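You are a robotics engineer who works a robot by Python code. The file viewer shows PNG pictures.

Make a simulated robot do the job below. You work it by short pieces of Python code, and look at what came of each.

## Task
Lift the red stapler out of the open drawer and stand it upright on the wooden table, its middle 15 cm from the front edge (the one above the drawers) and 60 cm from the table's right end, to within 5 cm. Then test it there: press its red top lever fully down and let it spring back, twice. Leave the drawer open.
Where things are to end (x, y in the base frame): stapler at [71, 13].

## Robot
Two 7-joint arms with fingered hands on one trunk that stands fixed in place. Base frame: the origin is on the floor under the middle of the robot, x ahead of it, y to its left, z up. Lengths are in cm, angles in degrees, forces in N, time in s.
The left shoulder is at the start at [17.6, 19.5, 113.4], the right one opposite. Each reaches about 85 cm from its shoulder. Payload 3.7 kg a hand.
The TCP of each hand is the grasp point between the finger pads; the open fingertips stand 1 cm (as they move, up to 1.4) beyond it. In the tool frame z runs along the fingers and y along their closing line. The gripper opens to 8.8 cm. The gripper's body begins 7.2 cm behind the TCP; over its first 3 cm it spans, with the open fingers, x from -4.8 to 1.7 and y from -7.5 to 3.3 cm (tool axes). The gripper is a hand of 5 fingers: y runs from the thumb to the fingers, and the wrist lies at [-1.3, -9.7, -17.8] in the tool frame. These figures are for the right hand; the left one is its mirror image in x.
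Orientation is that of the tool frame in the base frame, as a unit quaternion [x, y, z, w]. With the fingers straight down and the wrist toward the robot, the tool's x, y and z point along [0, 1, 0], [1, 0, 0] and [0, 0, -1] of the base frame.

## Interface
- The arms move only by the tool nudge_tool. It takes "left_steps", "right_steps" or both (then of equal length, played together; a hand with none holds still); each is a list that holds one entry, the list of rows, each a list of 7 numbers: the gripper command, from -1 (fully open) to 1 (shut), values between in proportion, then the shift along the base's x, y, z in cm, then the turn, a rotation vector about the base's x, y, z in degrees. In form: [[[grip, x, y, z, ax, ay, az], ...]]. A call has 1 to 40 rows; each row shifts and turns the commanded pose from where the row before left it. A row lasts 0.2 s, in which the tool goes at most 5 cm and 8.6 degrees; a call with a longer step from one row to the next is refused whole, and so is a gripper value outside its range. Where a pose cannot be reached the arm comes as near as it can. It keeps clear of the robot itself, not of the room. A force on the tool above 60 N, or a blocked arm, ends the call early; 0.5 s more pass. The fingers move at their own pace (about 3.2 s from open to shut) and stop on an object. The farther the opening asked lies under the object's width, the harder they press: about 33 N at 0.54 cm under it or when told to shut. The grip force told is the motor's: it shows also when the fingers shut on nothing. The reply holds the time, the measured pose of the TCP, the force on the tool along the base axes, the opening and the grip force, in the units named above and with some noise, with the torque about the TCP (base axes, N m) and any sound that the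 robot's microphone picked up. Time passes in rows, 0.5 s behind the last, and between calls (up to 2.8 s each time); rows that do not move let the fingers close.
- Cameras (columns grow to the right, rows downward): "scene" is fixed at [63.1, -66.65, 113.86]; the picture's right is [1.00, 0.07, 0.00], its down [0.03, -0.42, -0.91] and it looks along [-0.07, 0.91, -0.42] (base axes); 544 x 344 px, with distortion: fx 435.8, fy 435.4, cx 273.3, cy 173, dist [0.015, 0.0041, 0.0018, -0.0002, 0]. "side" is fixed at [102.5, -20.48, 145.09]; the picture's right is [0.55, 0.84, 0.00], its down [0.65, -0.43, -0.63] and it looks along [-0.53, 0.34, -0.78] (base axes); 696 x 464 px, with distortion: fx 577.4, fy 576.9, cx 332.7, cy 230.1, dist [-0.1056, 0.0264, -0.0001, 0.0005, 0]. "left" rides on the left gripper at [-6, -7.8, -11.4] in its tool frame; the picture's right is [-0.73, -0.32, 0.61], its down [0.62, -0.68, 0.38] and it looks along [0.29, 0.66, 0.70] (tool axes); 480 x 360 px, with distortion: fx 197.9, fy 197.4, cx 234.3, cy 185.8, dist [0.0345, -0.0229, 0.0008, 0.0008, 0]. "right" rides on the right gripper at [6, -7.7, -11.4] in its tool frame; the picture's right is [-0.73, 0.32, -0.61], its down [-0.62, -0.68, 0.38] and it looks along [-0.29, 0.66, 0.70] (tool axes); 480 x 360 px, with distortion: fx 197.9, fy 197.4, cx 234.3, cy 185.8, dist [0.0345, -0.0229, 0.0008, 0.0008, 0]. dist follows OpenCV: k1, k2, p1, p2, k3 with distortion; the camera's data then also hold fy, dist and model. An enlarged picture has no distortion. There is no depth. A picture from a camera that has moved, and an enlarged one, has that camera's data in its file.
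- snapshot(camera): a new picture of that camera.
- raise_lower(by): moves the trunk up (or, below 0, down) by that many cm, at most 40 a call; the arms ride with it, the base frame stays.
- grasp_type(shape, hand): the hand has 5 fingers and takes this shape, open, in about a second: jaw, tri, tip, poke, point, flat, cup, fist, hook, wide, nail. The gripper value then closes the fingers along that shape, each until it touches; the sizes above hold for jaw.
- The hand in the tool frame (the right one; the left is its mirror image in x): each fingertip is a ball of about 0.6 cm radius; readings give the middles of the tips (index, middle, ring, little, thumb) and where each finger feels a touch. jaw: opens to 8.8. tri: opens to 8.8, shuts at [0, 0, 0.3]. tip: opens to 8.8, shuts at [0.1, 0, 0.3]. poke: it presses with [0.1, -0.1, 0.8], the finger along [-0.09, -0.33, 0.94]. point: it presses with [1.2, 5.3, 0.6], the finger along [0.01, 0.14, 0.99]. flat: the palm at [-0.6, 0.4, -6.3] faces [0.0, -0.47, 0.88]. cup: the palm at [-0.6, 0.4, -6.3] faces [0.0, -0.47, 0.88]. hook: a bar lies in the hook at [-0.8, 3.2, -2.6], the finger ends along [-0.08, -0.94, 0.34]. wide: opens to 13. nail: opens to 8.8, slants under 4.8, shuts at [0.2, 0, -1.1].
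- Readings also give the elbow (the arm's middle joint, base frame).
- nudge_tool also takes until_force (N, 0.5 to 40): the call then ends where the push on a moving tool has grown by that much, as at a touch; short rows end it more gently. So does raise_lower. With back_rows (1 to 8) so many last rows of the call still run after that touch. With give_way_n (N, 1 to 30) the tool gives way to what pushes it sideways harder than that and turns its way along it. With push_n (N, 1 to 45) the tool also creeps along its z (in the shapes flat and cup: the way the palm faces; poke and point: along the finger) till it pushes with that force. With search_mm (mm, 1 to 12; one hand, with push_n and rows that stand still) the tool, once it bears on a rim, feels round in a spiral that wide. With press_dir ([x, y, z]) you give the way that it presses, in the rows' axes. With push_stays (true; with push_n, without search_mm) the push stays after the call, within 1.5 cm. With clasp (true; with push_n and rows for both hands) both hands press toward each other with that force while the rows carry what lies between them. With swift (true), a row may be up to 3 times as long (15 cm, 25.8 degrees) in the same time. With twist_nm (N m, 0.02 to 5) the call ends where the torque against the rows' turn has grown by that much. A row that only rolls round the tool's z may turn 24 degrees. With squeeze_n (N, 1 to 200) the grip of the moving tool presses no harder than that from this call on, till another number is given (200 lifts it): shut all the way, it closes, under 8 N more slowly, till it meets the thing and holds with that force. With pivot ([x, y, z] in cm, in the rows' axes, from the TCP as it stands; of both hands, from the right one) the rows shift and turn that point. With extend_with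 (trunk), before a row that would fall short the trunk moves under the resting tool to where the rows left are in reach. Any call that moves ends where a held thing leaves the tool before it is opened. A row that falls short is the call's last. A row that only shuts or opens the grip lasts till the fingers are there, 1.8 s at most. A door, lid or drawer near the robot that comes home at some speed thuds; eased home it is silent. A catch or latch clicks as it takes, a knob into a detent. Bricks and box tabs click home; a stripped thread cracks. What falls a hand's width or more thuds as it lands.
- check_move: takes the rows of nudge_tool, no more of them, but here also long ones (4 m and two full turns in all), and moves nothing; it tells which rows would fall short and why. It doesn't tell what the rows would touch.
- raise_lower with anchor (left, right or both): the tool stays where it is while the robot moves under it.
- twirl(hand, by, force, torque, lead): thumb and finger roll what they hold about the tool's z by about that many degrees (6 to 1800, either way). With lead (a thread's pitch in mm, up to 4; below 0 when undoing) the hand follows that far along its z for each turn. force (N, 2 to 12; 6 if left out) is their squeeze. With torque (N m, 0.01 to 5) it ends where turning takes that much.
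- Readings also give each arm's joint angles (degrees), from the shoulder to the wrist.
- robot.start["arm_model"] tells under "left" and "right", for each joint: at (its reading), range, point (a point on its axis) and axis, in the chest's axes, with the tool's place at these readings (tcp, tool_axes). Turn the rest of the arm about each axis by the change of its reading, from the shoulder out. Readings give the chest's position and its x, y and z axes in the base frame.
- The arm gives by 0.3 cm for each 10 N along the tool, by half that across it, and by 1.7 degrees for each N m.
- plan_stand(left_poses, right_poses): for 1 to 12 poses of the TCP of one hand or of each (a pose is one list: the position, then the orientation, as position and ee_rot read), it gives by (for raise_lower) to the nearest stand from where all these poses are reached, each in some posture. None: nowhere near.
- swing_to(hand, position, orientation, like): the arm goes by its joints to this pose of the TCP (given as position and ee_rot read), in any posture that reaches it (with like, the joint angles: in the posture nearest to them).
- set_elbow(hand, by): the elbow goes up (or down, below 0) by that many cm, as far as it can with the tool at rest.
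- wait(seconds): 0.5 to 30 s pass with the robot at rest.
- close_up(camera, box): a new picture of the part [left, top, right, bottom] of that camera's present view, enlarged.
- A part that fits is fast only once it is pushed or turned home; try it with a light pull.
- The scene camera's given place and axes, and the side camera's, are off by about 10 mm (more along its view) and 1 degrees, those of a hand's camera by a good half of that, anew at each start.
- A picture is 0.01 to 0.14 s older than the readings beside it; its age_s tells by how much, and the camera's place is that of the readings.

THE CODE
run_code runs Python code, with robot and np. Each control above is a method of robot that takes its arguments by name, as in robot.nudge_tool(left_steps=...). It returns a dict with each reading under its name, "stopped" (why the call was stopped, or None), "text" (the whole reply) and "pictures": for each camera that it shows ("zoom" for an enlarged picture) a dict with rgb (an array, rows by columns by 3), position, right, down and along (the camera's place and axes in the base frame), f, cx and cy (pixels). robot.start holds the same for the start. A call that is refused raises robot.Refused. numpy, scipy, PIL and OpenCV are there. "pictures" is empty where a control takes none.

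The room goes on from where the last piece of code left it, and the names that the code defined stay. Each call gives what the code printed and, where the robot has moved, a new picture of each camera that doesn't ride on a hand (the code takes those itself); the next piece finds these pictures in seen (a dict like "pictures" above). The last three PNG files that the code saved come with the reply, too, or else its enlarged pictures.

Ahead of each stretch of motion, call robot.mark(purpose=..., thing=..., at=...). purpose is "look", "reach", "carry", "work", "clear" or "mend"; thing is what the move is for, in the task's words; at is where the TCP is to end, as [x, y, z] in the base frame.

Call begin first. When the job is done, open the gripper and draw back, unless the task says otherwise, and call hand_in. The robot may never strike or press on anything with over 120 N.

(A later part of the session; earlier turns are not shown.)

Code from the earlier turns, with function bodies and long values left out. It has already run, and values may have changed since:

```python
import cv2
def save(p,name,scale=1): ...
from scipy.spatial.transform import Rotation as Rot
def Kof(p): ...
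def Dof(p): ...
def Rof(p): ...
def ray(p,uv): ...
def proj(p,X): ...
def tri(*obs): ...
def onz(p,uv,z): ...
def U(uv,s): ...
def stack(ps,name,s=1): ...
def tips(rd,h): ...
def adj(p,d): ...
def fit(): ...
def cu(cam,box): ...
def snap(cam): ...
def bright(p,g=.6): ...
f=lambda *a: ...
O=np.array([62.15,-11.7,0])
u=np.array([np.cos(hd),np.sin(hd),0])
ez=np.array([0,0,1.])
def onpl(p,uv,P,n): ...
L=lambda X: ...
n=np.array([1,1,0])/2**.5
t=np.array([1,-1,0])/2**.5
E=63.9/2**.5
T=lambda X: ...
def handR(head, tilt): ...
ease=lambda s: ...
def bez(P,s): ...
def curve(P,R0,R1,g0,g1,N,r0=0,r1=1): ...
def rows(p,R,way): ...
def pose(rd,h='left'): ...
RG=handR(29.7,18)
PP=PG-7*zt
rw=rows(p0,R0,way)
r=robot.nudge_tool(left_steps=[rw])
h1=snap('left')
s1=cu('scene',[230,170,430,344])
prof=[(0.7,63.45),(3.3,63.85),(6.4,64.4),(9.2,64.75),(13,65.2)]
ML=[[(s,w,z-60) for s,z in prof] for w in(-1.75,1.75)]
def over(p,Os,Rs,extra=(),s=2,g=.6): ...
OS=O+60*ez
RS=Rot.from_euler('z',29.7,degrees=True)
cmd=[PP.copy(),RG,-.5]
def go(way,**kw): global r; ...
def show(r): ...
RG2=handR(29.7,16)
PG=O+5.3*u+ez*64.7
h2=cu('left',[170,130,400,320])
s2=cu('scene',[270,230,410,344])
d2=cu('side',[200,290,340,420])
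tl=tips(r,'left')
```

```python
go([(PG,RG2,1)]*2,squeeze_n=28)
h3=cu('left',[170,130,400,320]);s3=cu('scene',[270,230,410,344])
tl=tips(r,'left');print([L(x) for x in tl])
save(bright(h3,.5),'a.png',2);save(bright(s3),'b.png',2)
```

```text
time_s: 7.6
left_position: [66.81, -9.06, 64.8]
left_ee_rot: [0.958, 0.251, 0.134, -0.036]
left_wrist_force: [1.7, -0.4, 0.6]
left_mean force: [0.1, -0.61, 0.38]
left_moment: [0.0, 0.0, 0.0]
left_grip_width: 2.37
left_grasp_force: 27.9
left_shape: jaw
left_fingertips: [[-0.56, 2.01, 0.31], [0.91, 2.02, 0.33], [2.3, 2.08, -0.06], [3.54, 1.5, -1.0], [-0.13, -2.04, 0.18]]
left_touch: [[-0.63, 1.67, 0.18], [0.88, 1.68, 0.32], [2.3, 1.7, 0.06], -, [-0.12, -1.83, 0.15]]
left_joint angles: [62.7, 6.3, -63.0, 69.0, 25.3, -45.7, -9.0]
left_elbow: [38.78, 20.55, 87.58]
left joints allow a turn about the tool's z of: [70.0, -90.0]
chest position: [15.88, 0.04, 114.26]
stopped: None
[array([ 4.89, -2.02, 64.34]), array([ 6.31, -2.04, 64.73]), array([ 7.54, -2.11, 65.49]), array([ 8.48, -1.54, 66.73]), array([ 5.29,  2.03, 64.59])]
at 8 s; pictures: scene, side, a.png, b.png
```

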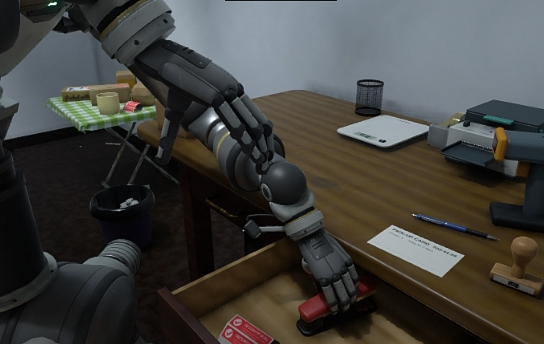

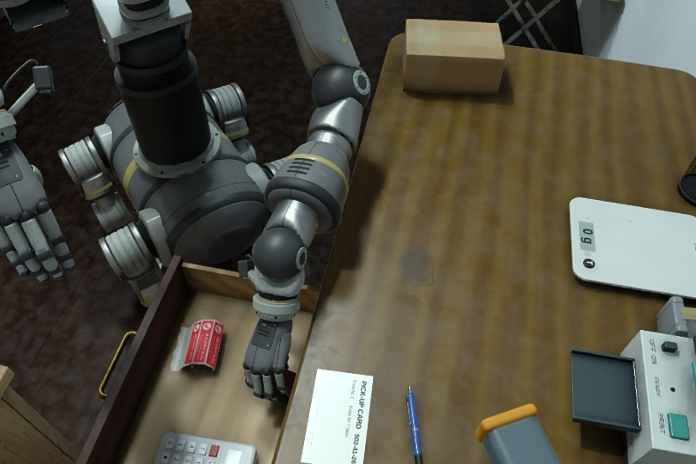

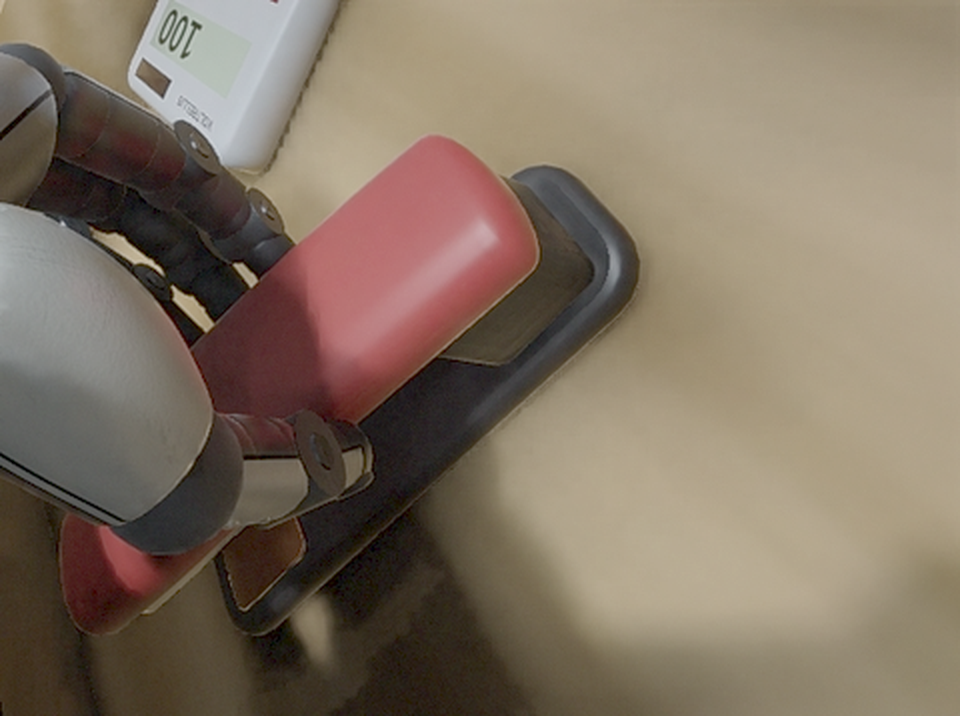

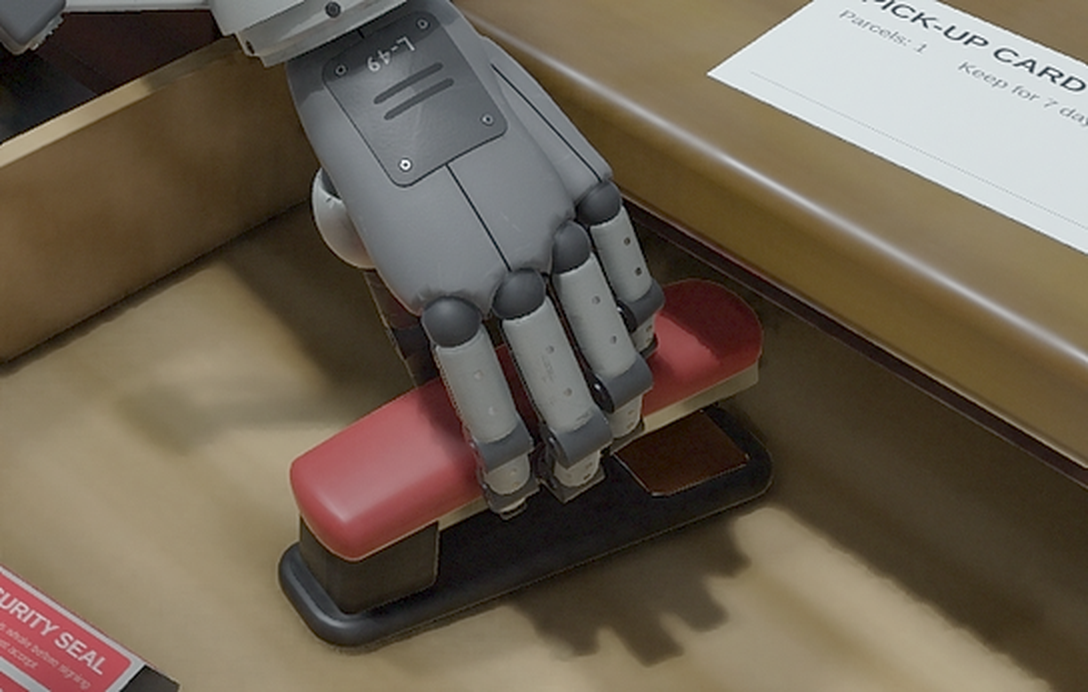

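```python
from scipy.interpolate import CubicSpline,PchipInterpolator
pg,Rg=pose(r)
Oh=Rg.inv().apply(OS-pg);Rh=Rg.inv()*RS   # stapler in the tool frame
body=[]
for s in np.linspace(0,15,31):
    top=np.interp(s,[0,4,7,10.5,13,15],[5,6,6.5,6.7,6.5,6])
    for w in(-1.8,0,1.8):
        for z in np.linspace(0.1,top,7): body.append((s,w,z))
body=Oh+Rh.apply(body)
obs={'top':([0,-50,70.4],[60,100,73.6]),'rail':([1.5,-50,68.2],[5,100,71]),'floor':([-30,0,50],[30,100,60.1]),'roll':([-21,45.5,60],[-14.5,54.5,63.8]),'calc':([-22,63.3,60],[-4,75,62.4]),'wall':([-25,37.5,60],[5,38.9,68]),'front':([-27,30,55],[-24.3,90,70])}
def clear(p,R):
    X=p+R.apply(body);X=np.c_[X@n-E,X@t,X[:,2]]
    return {k:round(float(np.linalg.norm(np.maximum(0,np.maximum(np.array(a)-X,X-np.array(b))),axis=1).min()),1) for k,(a,b) in obs.items()}
HD=40;uT=np.array([np.cos(np.radians(HD)),np.sin(np.radians(HD)),0]);vT=np.cross(ez,uT)
PT=np.array([71,13,64.7+13.5])-2.15*uT
dT=PT-PG;dn,dt=dT@n,dT@t;print(PT,dn,dt)
K=np.array([[0,0,0,0,16,29.7],[3,-1,.2,.95,15,29.7],[6,-3.3,1.3,2.3,9,28],[8,-5.3,2.2,4.0,5,26.5],[10,-7,2.7,6.6,6,26],[12,-7.5,2.2,10.6,11,26],[14,-6.8,0.3,15.3,16,27],[16,-3.4,-2.8,18.8,17,29],[19,5,-8,20.3,16,33],[23,15,dt+1.4,18.8,16,38.5],[27,dn,dt,16,16,HD]])
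cs=CubicSpline(K[:,0],K[:,1:],bc_type='clamped')
way=[]
for i in range(1,28):
    a=cs(i);p=PG+a[0]*n+a[1]*t+a[2]*ez;R=handR(a[4],a[3]);way.append((p,R,1));print(i,a,clear(p+[0,0,.1],R))
print(np.linalg.norm(np.array(rows(cmd[0],cmd[1],way))[:,1:4],axis=1))
print(robot.check_move(left_steps=[rows(cmd[0],cmd[1],way)])['text'])
```

```text
[69.35 11.62 78.2 ] 16.469459590085084 -12.793554493530722
1 [-0.13  0.01  0.15 15.99 29.75] {'top': 3.5, 'rail': 1.4, 'floor': 0.1, 'roll': 4.3, 'calc': 7.4, 'wall': 11.6, 'front': 14.1}
2 [-0.48  0.06  0.52 15.76 29.8 ] {'top': 3.2, 'rail': 1.1, 'floor': 0.5, 'roll': 4.0, 'calc': 7.3, 'wall': 11.6, 'front': 13.8}
3 [-1.    0.2   0.95 15.   29.7 ] {'top': 2.8, 'rail': 0.8, 'floor': 0.8, 'roll': 3.4, 'calc': 7.0, 'wall': 11.8, 'front': 13.2}
4 [-1.65  0.47  1.34 13.5  29.34] {'top': 2.6, 'rail': 0.6, 'floor': 0.9, 'roll': 2.6, 'calc': 6.5, 'wall': 12.0, 'front': 12.4}
5 [-2.42  0.85  1.76 11.41 28.75] {'top': 2.5, 'rail': 0.7, 'floor': 1.0, 'roll': 1.7, 'calc': 5.9, 'wall': 12.3, 'front': 11.5}
6 [-3.3  1.3  2.3  9.  28. ] {'top': 2.4, 'rail': 0.8, 'floor': 1.2, 'roll': 0.8, 'calc': 5.2, 'wall': 12.6, 'front': 10.5}
7 [-4.28  1.77  3.05  6.61 27.18] {'top': 2.2, 'rail': 0.8, 'floor': 1.5, 'roll': 0.3, 'calc': 4.4, 'wall': 12.9, 'front': 9.3}
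8 [-5.3  2.2  4.   5.  26.5] {'top': 2.0, 'rail': 1.4, 'floor': 2.3, 'roll': 1.2, 'calc': 3.6, 'wall': 13.3, 'front': 8.2}
9 [-6.26  2.54  5.15  4.83 26.15] {'top': 1.4, 'rail': 2.4, 'floor': 3.4, 'roll': 2.2, 'calc': 3.1, 'wall': 13.6, 'front': 7.2}
10 [-7.   2.7  6.6  6.  26. ] {'top': 1.6, 'rail': 3.1, 'floor': 5.0, 'roll': 3.5, 'calc': 3.7, 'wall': 13.8, 'front': 6.6}
11 [-7.39  2.61  8.43  8.21 25.92] {'top': 2.0, 'rail': 3.8, 'floor': 7.2, 'roll': 5.1, 'calc': 5.5, 'wall': 13.8, 'front': 6.3}
12 [-7.5  2.2 10.6 11.  26. ] {'top': 2.3, 'rail': 4.0, 'floor': 9.8, 'roll': 7.1, 'calc': 8.0, 'wall': 13.7, 'front': 6.5}
13 [-7.4   1.42 12.98 13.84 26.36] {'top': 2.2, 'rail': 4.1, 'floor': 12.6, 'roll': 9.4, 'calc': 10.9, 'wall': 13.7, 'front': 7.5}
14 [-6.8  0.3 15.3 16.  27. ] {'top': 2.3, 'rail': 5.3, 'floor': 15.3, 'roll': 11.6, 'calc': 13.9, 'wall': 13.8, 'front': 9.2}
15 [-5.44 -1.13 17.3  16.93 27.9 ] {'top': 4.0, 'rail': 6.7, 'floor': 17.2, 'roll': 13.5, 'calc': 16.6, 'wall': 13.9, 'front': 11.5}
16 [-3.4 -2.8 18.8 17.  29. ] {'top': 5.4, 'rail': 8.1, 'floor': 18.7, 'roll': 15.0, 'calc': 19.0, 'wall': 13.9, 'front': 14.0}
17 [-0.87 -4.62 19.73 16.72 30.22] {'top': 6.3, 'rail': 8.9, 'floor': 19.7, 'roll': 16.4, 'calc': 21.1, 'wall': 13.7, 'front': 16.6}
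18 [ 1.98 -6.42 20.17 16.33 31.56] {'top': 6.7, 'rail': 9.3, 'floor': 20.1, 'roll': 17.7, 'calc': 22.9, 'wall': 13.3, 'front': 19.2}
19 [ 5.  -8.  20.3 16.  33. ] {'top': 6.8, 'rail': 9.4, 'floor': 20.3, 'roll': 19.1, 'calc': 24.4, 'wall': 13.0, 'front': 21.9}
20 [ 8.02 -9.22 20.23 15.85 34.52] {'top': 6.7, 'rail': 9.3, 'floor': 20.2, 'roll': 20.7, 'calc': 25.5, 'wall': 12.6, 'front': 24.6}
21 [ 10.83 -10.13  19.96  15.84  36.03] {'top': 6.4, 'rail': 9.1, 'floor': 19.9, 'roll': 22.4, 'calc': 26.3, 'wall': 12.2, 'front': 27.1}
22 [ 13.23 -10.82  19.49  15.92  37.39] {'top': 6.0, 'rail': 8.6, 'floor': 19.5, 'roll': 23.8, 'calc': 26.9, 'wall': 11.7, 'front': 29.2}
23 [ 15.   -11.39  18.8   16.    38.5 ] {'top': 5.3, 'rail': 7.9, 'floor': 18.8, 'roll': 24.8, 'calc': 27.4, 'wall': 10.9, 'front': 30.7}
24 [ 16.01 -11.92  17.91  16.04  39.26] {'top': 4.4, 'rail': 7.1, 'floor': 17.9, 'roll': 25.2, 'calc': 27.5, 'wall': 10.1, 'front': 31.5}
25 [ 16.43 -12.37  17.    16.03  39.72] {'top': 3.5, 'rail': 6.3, 'floor': 17.0, 'roll': 25.1, 'calc': 27.5, 'wall': 9.3, 'front': 31.7}
26 [ 16.5  -12.68  16.29  16.01  39.94] {'top': 2.8, 'rail': 5.6, 'floor': 16.3, 'roll': 24.8, 'calc': 27.4, 'wall': 8.6, 'front': 31.6}
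27 [ 16.47 -12.79  16.    16.    40.  ] {'top': 2.5, 'rail': 5.3, 'floor': 16.0, 'roll': 24.6, 'calc': 27.3, 'wall': 8.3, 'front': 31.5}
[0.2  0.51 0.69 0.81 0.95 1.13 1.32 1.46 1.54 1.63 1.88 2.21 2.5  2.65 2.81 3.03 3.25 3.4  3.41 3.26 2.97 2.54 1.99 1.45 1.1  0.78 0.31]
every row is in reach
left fingertips at the last pose, as now bent (base frame): [[70.3, 9.8, 80.3], [71.5, 10.7, 80.7], [72.5, 11.4, 81.4], [72.8, 12.4, 82.7], [68.1, 13.2, 80.5]]
at 8 s; pictures: scene, side
```

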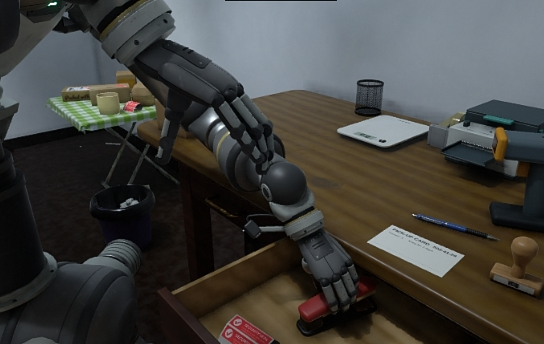

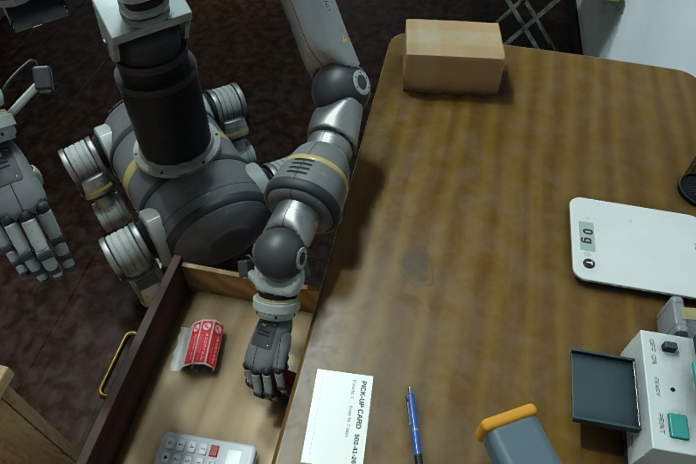

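```python
PT=np.array([71,13.3,64.7+13.5])-2.15*uT
dT=PT-PG;dn,dt=dT@n,dT@t
K=np.array([[0,0,0,0,16,29.7],[3,-.9,1.1,.8,15,29.7],[6,-3.2,4.0,1.8,10,29.2],[8,-5.3,4.7,3.4,6,28.5],[10,-7,4.1,6.2,7,28],[12,-7.7,2.7,10.5,11.5,28],[14,-7.0,0.3,15.3,16,28.5],[16,-3.5,-2.8,18.8,17,30],[19,5,-8,20.3,16,33.5],[23,15,dt+1.2,18.6,16,38.5],[27,dn,dt,15.5,16,HD]])
cs=CubicSpline(K[:,0],K[:,1:],bc_type='clamped')
way=[]
for i in range(1,28):
    a=cs(i);p=PG+a[0]*n+a[1]*t+a[2]*ez;R=handR(a[4],a[3]);way.append((p,R,1))
    if i<17:print(i,a,clear(p+[0,0,.1],R))
print(robot.check_move(left_steps=[rows(cmd[0],cmd[1],way)])['text'])
```

```text
1 [-0.11  0.1   0.14 15.94 29.71] {'top': 3.6, 'rail': 1.4, 'floor': 0.1, 'roll': 4.4, 'calc': 7.3, 'wall': 11.7, 'front': 14.2}
2 [-0.42  0.45  0.45 15.67 29.72] {'top': 3.3, 'rail': 1.2, 'floor': 0.4, 'roll': 4.0, 'calc': 6.9, 'wall': 12.0, 'front': 13.8}
3 [-0.9  1.1  0.8 15.  29.7] {'top': 3.0, 'rail': 0.9, 'floor': 0.6, 'roll': 3.5, 'calc': 6.2, 'wall': 12.7, 'front': 13.3}
4 [-1.52  2.05  1.08 13.81 29.62] {'top': 2.8, 'rail': 0.8, 'floor': 0.7, 'roll': 3.1, 'calc': 5.1, 'wall': 13.6, 'front': 12.6}
5 [-2.29  3.1   1.37 12.13 29.45] {'top': 2.8, 'rail': 0.9, 'floor': 0.7, 'roll': 2.5, 'calc': 3.9, 'wall': 14.6, 'front': 11.7}
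6 [-3.2  4.   1.8 10.  29.2] {'top': 2.8, 'rail': 1.1, 'floor': 0.8, 'roll': 1.8, 'calc': 2.7, 'wall': 15.4, 'front': 10.6}
7 [-4.24  4.54  2.47  7.66 28.86] {'top': 2.6, 'rail': 1.2, 'floor': 1.1, 'roll': 0.7, 'calc': 1.9, 'wall': 15.9, 'front': 9.4}
8 [-5.3  4.7  3.4  6.  28.5] {'top': 2.4, 'rail': 1.5, 'floor': 1.8, 'roll': 0.8, 'calc': 1.4, 'wall': 16.0, 'front': 8.3}
9 [-6.25  4.52  4.62  5.85 28.2 ] {'top': 1.7, 'rail': 2.3, 'floor': 3.0, 'roll': 1.8, 'calc': 1.5, 'wall': 15.8, 'front': 7.3}
10 [-7.   4.1  6.2  7.  28. ] {'top': 1.6, 'rail': 3.1, 'floor': 4.8, 'roll': 3.0, 'calc': 2.8, 'wall': 15.4, 'front': 6.6}
11 [-7.48  3.51  8.19  9.01 27.94] {'top': 2.0, 'rail': 3.8, 'floor': 7.1, 'roll': 4.8, 'calc': 5.1, 'wall': 14.8, 'front': 6.3}
12 [-7.7  2.7 10.5 11.5 28. ] {'top': 2.4, 'rail': 4.1, 'floor': 9.8, 'roll': 7.0, 'calc': 7.9, 'wall': 14.4, 'front': 6.3}
13 [-7.63  1.61 12.95 14.04 28.15] {'top': 2.4, 'rail': 4.3, 'floor': 12.6, 'roll': 9.3, 'calc': 11.0, 'wall': 14.0, 'front': 7.2}
14 [-7.   0.3 15.3 16.  28.5] {'top': 2.4, 'rail': 5.4, 'floor': 15.3, 'roll': 11.6, 'calc': 14.0, 'wall': 13.9, 'front': 9.0}
15 [-5.59 -1.17 17.3  16.89 29.13] {'top': 4.0, 'rail': 6.8, 'floor': 17.2, 'roll': 13.5, 'calc': 16.7, 'wall': 14.0, 'front': 11.4}
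16 [-3.5 -2.8 18.8 17.  30. ] {'top': 5.4, 'rail': 8.1, 'floor': 18.7, 'roll': 15.0, 'calc': 19.0, 'wall': 14.0, 'front': 14.0}
every row is in reach
left fingertips at the last pose, as now bent (base frame): [[70.3, 10.1, 79.8], [71.5, 11.0, 80.2], [72.5, 11.7, 80.9], [72.8, 12.7, 82.2], [68.1, 13.5, 80.0]]
at 8 s; pictures: scene, side
```

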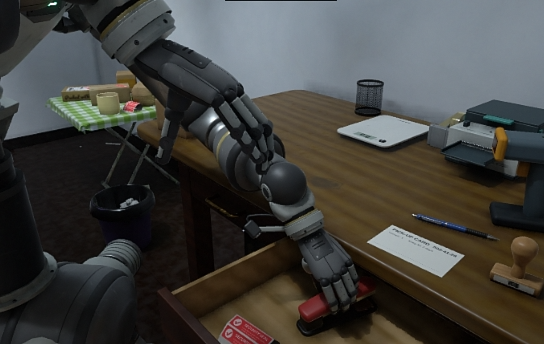

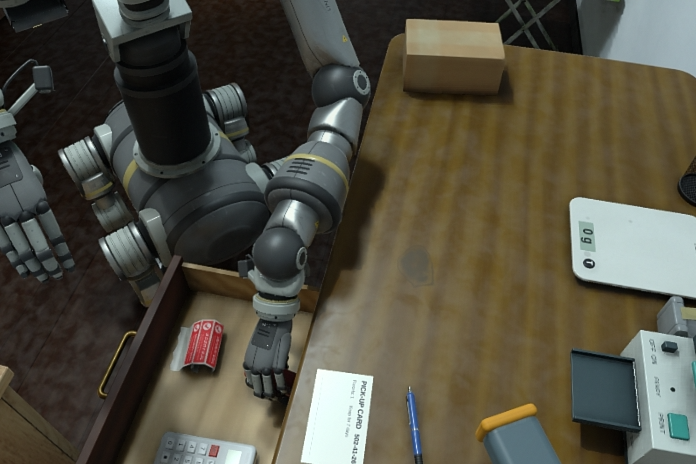

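```python
robot.mark(purpose='carry',thing='red stapler',at=list(map(float,PT)))
go(way)
h4=cu('left',[170,130,400,320]);s4=cu('scene',[280,135,400,215])
pp,RR=pose(r)
save(over(h4,pp+RR.apply(Oh),RR*Rh,g=.5),'a.png');save(over(s4,pp+RR.apply(Oh),RR*Rh),'b.png');save(over(h3,OS,RS,g=.5),'c.png')
```

```text
time_s: 13.4
left_position: [69.51, 11.94, 80.29]
left_ee_rot: [0.931, 0.339, 0.128, -0.046]
left_wrist_force: [-0.4, 0.1, -2.1]
left_moment: [-0.01, -0.01, 0.01]
left_grip_width: 2.36
left_grasp_force: 28.0
left_shape: jaw
left_fingertips: [[-0.34, 2.01, 0.27], [0.91, 2.02, 0.33], [2.22, 1.94, -0.01], [3.55, 1.45, -1.0], [-0.13, -2.22, 0.15]]
left_touch: [[-0.37, 1.72, 0.35], [0.97, 1.69, 0.32], [2.25, 1.65, 0.03], -, [-0.12, -1.78, 0.24]]
left_joint angles: [70.1, 38.5, -54.8, 100.2, 43.8, -60.4, -4.5]
left_elbow: [38.47, 38.43, 95.25]
left joints allow a turn about the tool's z of: [170.0, -170.0]
chest position: [15.92, 0.05, 114.24]
stopped: None
at 13 s; pictures: scene, side, a.png, b.png, c.png
```

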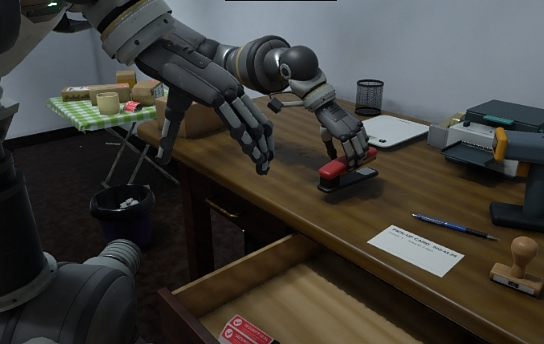

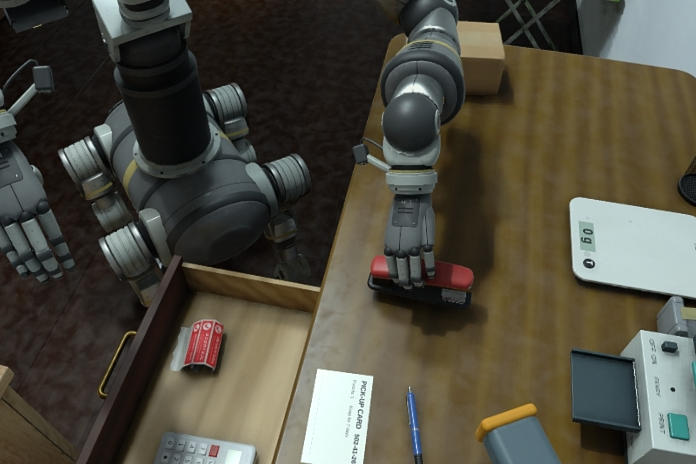

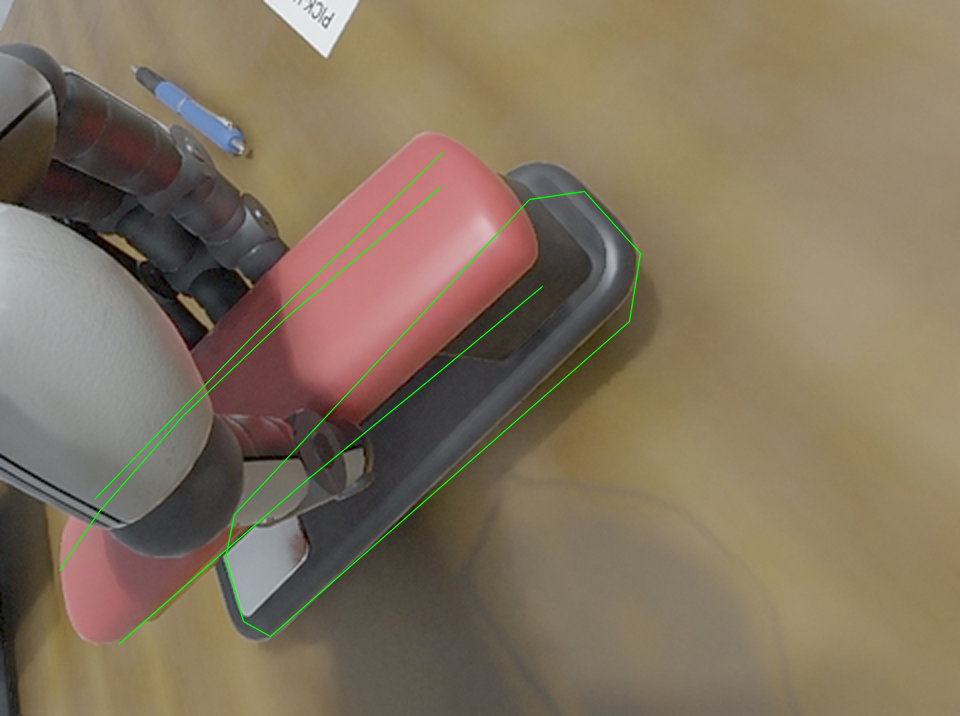

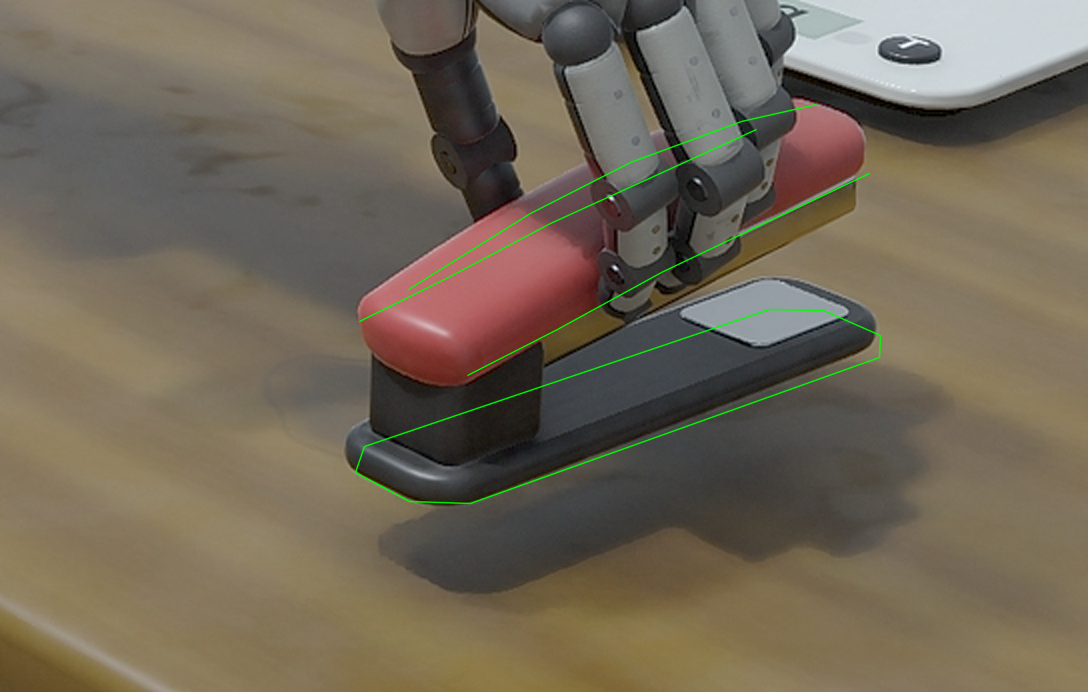

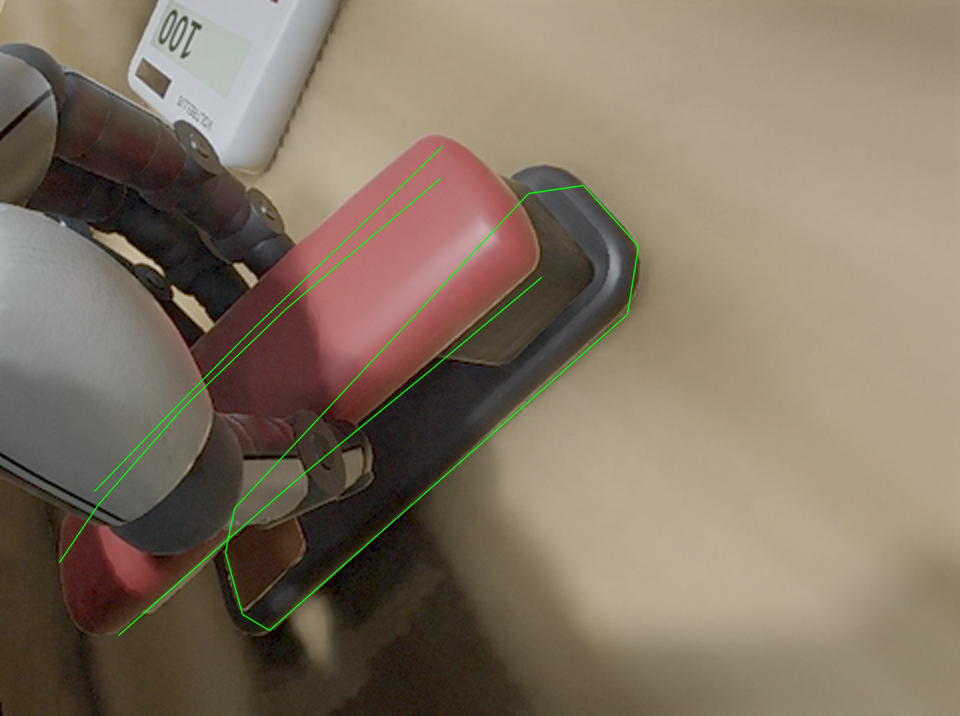

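```python
p,R,_=cmd
go([(p-ez*d,R,1) for d in (.4,.8,1.15,1.45,1.7,1.9,2.1,2.3,2.5,2.7,2.9)],until_force=3.5)
s4=cu('scene',[280,135,400,215]);save(bright(s4),'b.png',2)
```

```text
time_s: 15.9
left_position: [69.32, 11.88, 78.03]
left_ee_rot: [0.931, 0.339, 0.127, -0.047]
left_wrist_force: [-0.8, -0.4, -0.9]
left_moment: [0.02, 0.04, 0.01]
left_grip_width: 2.36
left_grasp_force: 28.0
left_shape: jaw
left_fingertips: [[-0.34, 2.01, 0.27], [0.91, 2.02, 0.33], [2.22, 1.94, -0.01], [3.55, 1.45, -1.0], [0.01, -2.16, 0.24]]
left_touch: [[-0.44, 1.71, 0.31], [0.9, 1.7, 0.23], [2.11, 1.64, 0.01], -, [0.01, -1.89, 0.19]]
left_joint angles: [68.3, 37.7, -55.5, 98.3, 42.1, -58.0, -4.9]
left_elbow: [37.85, 37.72, 93.85]
left joints allow a turn about the tool's z of: [170.0, -180.0]
chest position: [15.91, 0.04, 114.23]
stopped in row 10 (left hand): the force on the tool changed by as much as was asked; the commanded pose now lies on the row's line, as far along as the tool got
stopped: stopped in row 10 (left hand): the force on the tool changed by as much as was asked; the commanded pose now lies on the row's line, as far along as the tool got
at 16 s; pictures: scene, side, b.png
```

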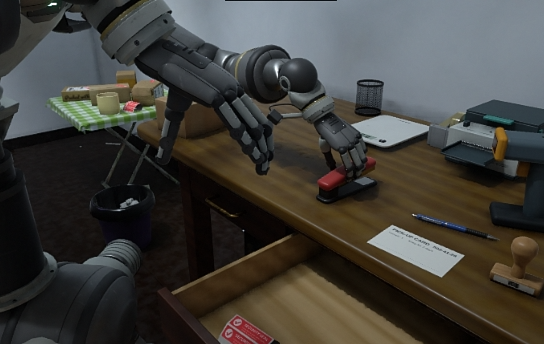

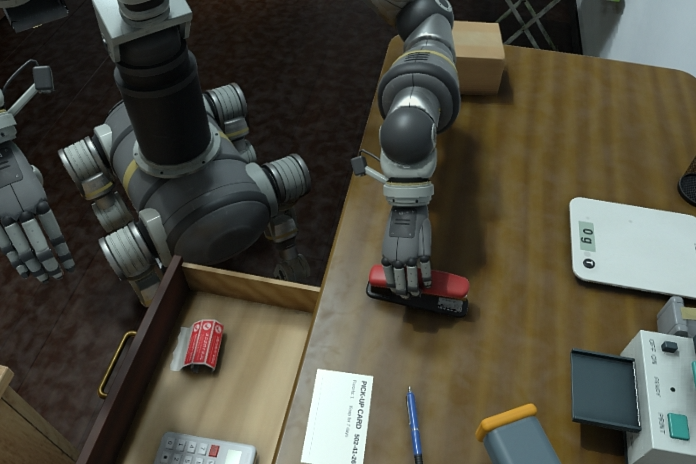

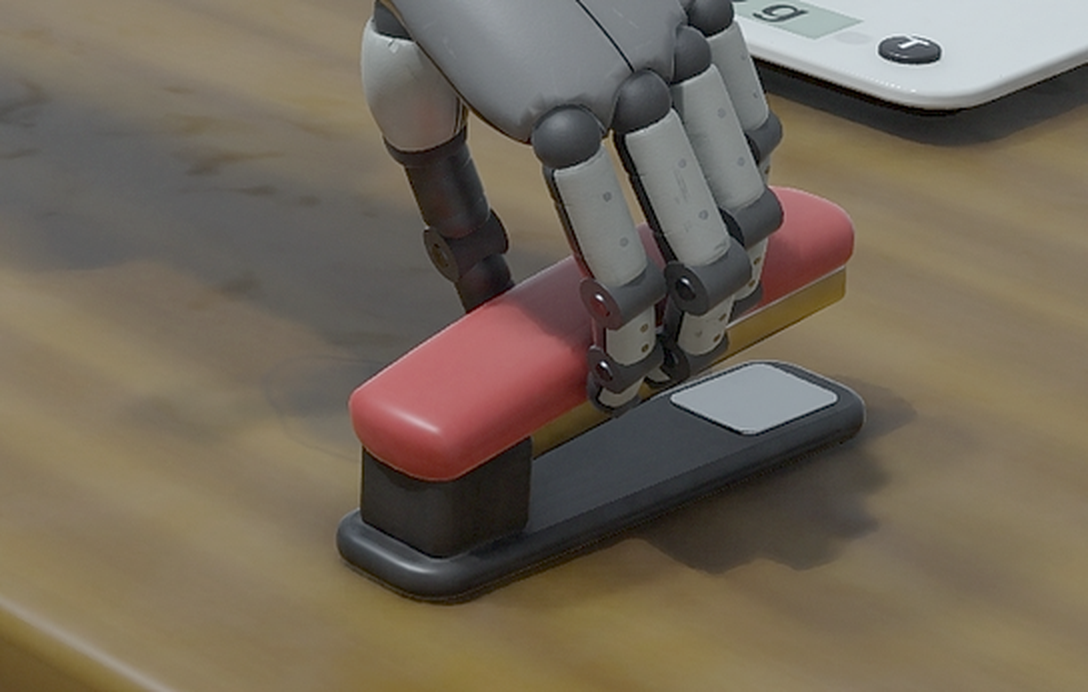

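```python
pp,RR=pose(r);OS2=pp+RR.apply(Oh);RS2=RR*Rh;print(OS2,RS2.as_euler('ZYX',degrees=True))
cmd[:]=[np.array([PT[0],PT[1],pp[2]]),handR(HD,16),1]
p,R,_=cmd
fd=np.array([.09,-.33,.94]);fd/=np.linalg.norm(fd);tipT=np.array([-.1,-.1,.8])
dP=-ez*np.cos(np.radians(7))+uT*np.sin(np.radians(7))
a=R.apply(fd);ax=np.cross(a,dP);RP=Rot.from_rotvec(ax/np.linalg.norm(ax)*np.arccos(a@dP))*R
C0=OS2+11.8*uT;C0[2]=80.0
PH=C0+3.2*ez-RP.apply(tipT);print(PH,np.degrees(np.arccos(a@dP)))
way=[(p,R,-.35)]+curve([p,p+6*ez,PH-3*uT+1.2*ez,PH],R,RP,-.35,-.35,10,.25,1)
print(np.array(rows(p,R,way)))
print(robot.check_move(left_steps=[rows(p,R,way+[(PH-7*ez,RP,-.35)])])['text'])
robot.mark(purpose='clear',thing='red stapler',at=list(map(float,PH)))
go(way)
robot.mark(purpose='reach',thing="stapler's red top lever",at=list(map(float,PH-3.2*ez)))
r=robot.grasp_type(shape='poke',hand='left');show(r);cmd[2]=-1
h5=cu('left',[150,120,430,360]);s5=cu('scene',[290,115,410,210]);d5=cu('side',[355,220,505,330])
save(over(h5,OS2,RS2),'a.png');save(over(s5,OS2,RS2,tips(r,'left')),'b.png');save(over(d5,OS2,RS2,tips(r,'left'),1.5),'c.png')
```

```text
[65.2   8.4  73.27] [40.35  0.39 -0.02]
[74.19 16.17 83.99] 23.925471108430653
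[[-0.35  0.    0.    0.    0.    0.    0.  ]
 [-0.35  0.01  0.01  0.49  0.    0.    0.  ]
 [-0.35  0.07  0.07  1.23  0.    0.    0.  ]
 [-0.35  0.25  0.23  1.52 -0.3  -0.02 -0.03]
 [-0.35  0.49  0.45  1.41 -2.17 -0.16 -0.22]
 [-0.35  0.73  0.66  1.04 -3.69 -0.27 -0.37]
 [-0.35  0.88  0.78  0.56 -4.53 -0.34 -0.45]
 [-0.35  0.9   0.79  0.14 -4.7  -0.35 -0.47]
 [-0.35  0.77  0.67 -0.13 -4.19 -0.31 -0.42]
 [-0.35  0.53  0.45 -0.2  -3.01 -0.22 -0.3 ]
 [-0.35  0.19  0.16 -0.1  -1.15 -0.09 -0.12]]
every row is in reach
left fingertips at the last pose, as now bent (base frame): [[75.2, 14.4, 77.4], [76.2, 15.2, 77.4], [77.1, 16.2, 77.7], [77.7, 17.7, 78.5], [73.0, 17.7, 76.1]]
time_s: 19.8
left_position: [74.25, 16.13, 84.03]
left_ee_rot: [0.925, 0.34, 0.075, 0.154]
left_wrist_force: [0.0, 0.4, 1.3]
left_moment: [-0.01, 0.05, 0.03]
left_grip_width: 5.94
left_grasp_force: 0.0
left_shape: jaw
left_fingertips: [[-0.55, 3.56, 0.38], [0.9, 3.59, 0.44], [2.27, 3.61, 0.0], [3.59, 3.82, -1.14], [-0.05, -3.63, 0.18]]
left_joint angles: [67.4, 42.1, -42.7, 86.6, 79.8, -44.7, -31.6]
left_elbow: [36.48, 40.65, 95.46]
left joints allow a turn about the tool's z of: [140.0, -240.0]
chest position: [15.9, 0.04, 114.24]
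stopped: None
time_s: 21.4
left_position: [74.26, 16.12, 84.01]
left_ee_rot: [0.925, 0.339, 0.075, 0.153]
left_wrist_force: [0.2, 0.5, -0.3]
left_moment: [0.01, 0.01, 0.01]
left_grip_width: 0.0
left_grasp_force: 0.0
left_shape: poke
left_fingertips: [[0.0, 0.59, 0.39], [0.88, -0.3, -3.5], [2.06, -0.63, -4.22], [3.24, -0.76, -4.74], [-0.86, 0.08, -3.29]]
left_joint angles: [67.4, 42.0, -42.7, 86.6, 79.8, -44.7, -31.6]
left_elbow: [36.91, 40.35, 95.37]
chest position: [15.9, 0.04, 114.24]
stopped: None
at 21 s; pictures: scene, side, a.png, b.png, c.png
```

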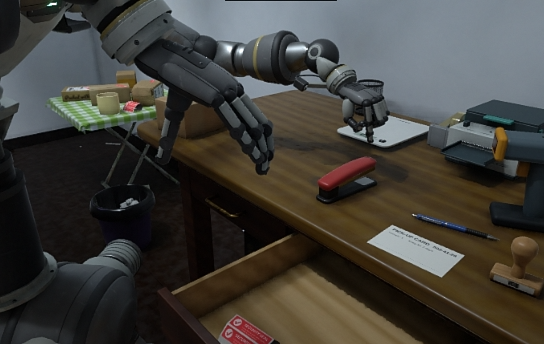

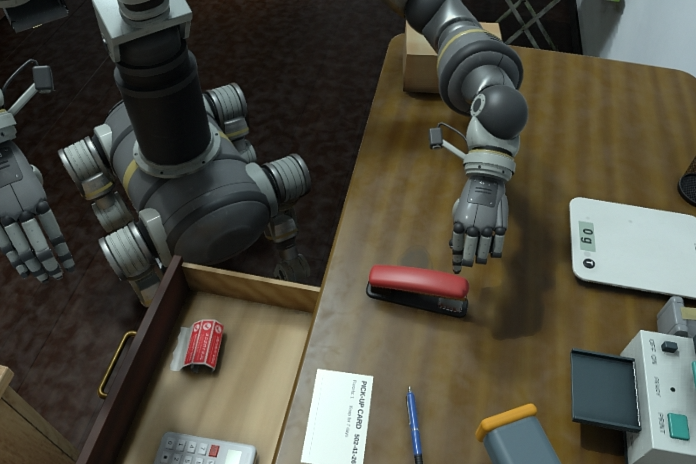

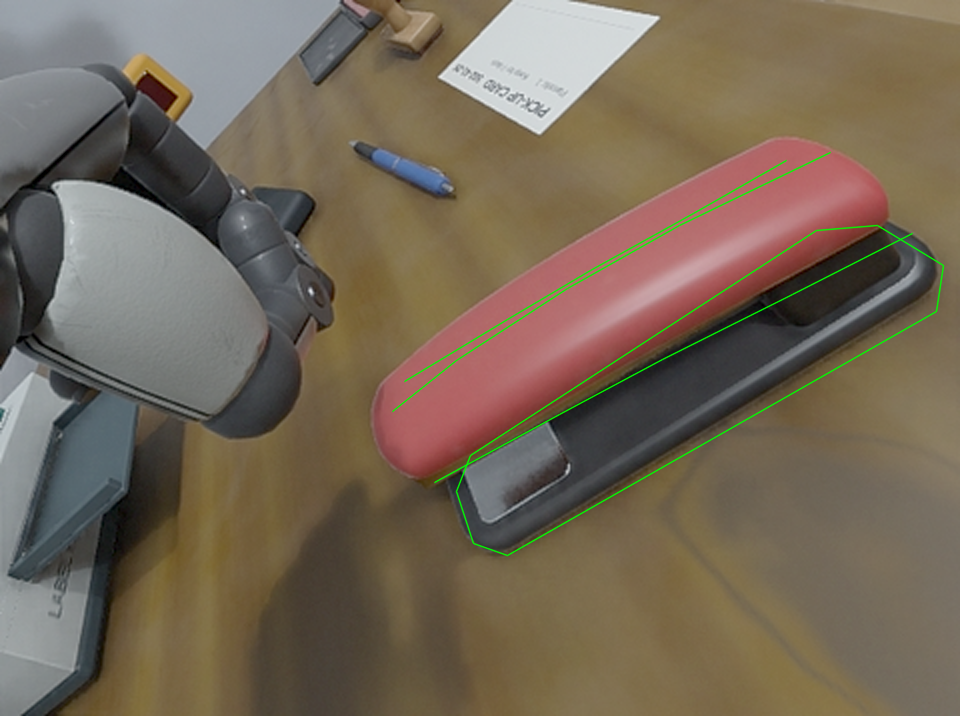

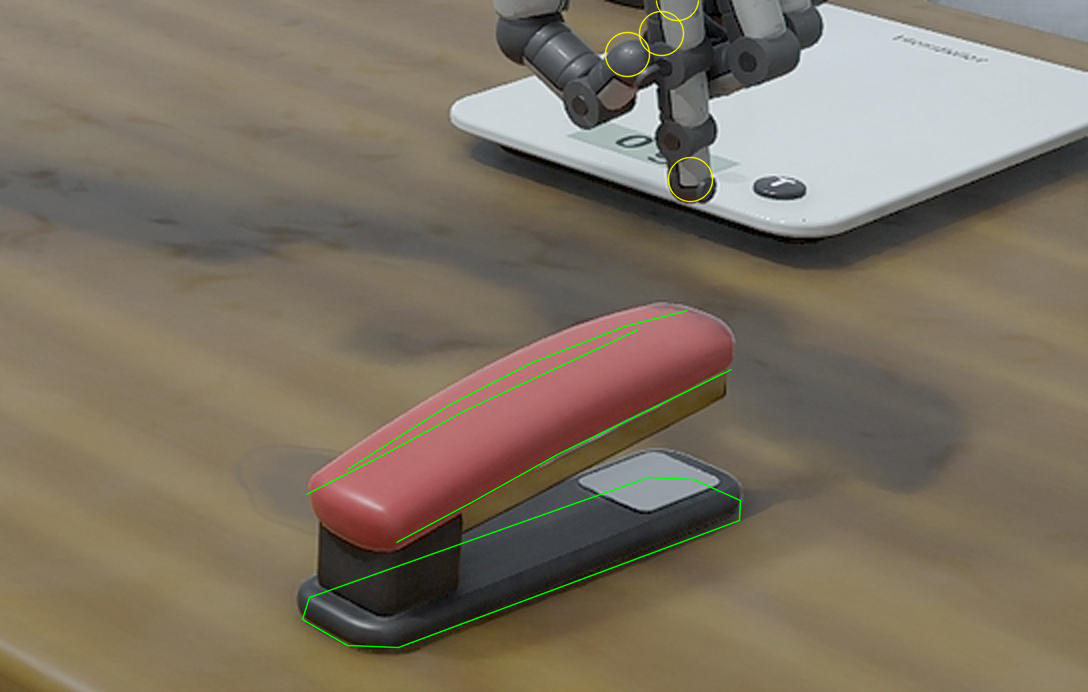

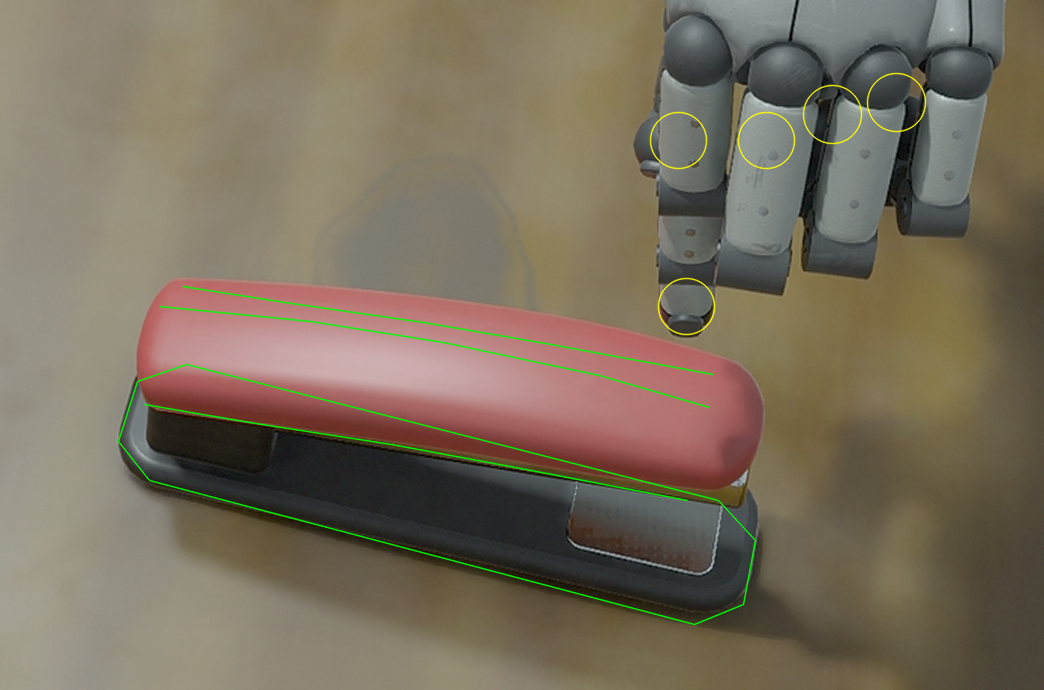

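```python
RS2=Rot.from_euler('z',40.3,degrees=True);OS2[2]=73.35
uT,vT=RS2.apply([1,0,0]),RS2.apply([0,1,0])
L2=lambda X:RS2.inv().apply(np.array(X)-OS2)
t0=L2(tips(r,'left')[0]);print(t0)
def at(s,z,w=0): return (PH+RS2.apply(np.array([s,w,z])-t0),RP,-1)
H=np.array([1.8,3.2])
def arc(z):
    rad=np.hypot(12-H[0],7.1-H[1]);return at(H[0]+np.sqrt(rad**2-(z-H[1])**2),z)
down=[at(t0[0]+(12-t0[0])*k,t0[2]+(7.4-t0[2])*k,t0[1]*max(0,1-1.5*k)) for k in np.linspace(0,1,7)[1:]]+[arc(z) for z in np.arange(7.05,3.4,-.3)]
robot.mark(purpose='work',thing="stapler's red top lever",at=list(map(float,arc(4.3)[0])))
go(down,until_force=25)
print(L2(tips(r,'left')[0]))
h6=cu('left',[150,120,430,360]);s6=cu('scene',[300,135,400,210]);d6=cu('side',[355,220,505,330])
save(bright(h6),'a.png',2);save(bright(s6),'b.png',2);save(bright(d6),'c.png',1.5)
```

```text
[11.91 -0.66 10.49]
time_s: 25.7
left_position: [74.67, 17.06, 78.27]
left_ee_rot: [0.923, 0.34, 0.076, 0.163]
left_wrist_force: [-2.2, 0.0, 22.7]
left_moment: [-0.18, -0.01, -0.05]
left_grip_width: 0.0
left_grasp_force: 0.0
left_shape: poke
left_fingertips: [[-0.14, 0.1, 0.22], [0.82, -0.36, -3.9], [2.04, -0.65, -4.76], [3.07, -0.67, -5.29], [-0.51, -0.29, -3.46]]
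left_touch: [[-0.44, 0.32, 0.82], -, -, -, -]
left_joint angles: [63.0, 38.6, -41.2, 77.9, 85.4, -40.8, -44.3]
left_elbow: [35.99, 38.62, 93.08]
left joints allow a turn about the tool's z of: [90.0, -230.0]
chest position: [15.58, -0.03, 114.35]
heard: thud
stopped: None
[12.69  0.31  4.75]
at 26 s; pictures: scene, side, a.png, b.png, c.png
```

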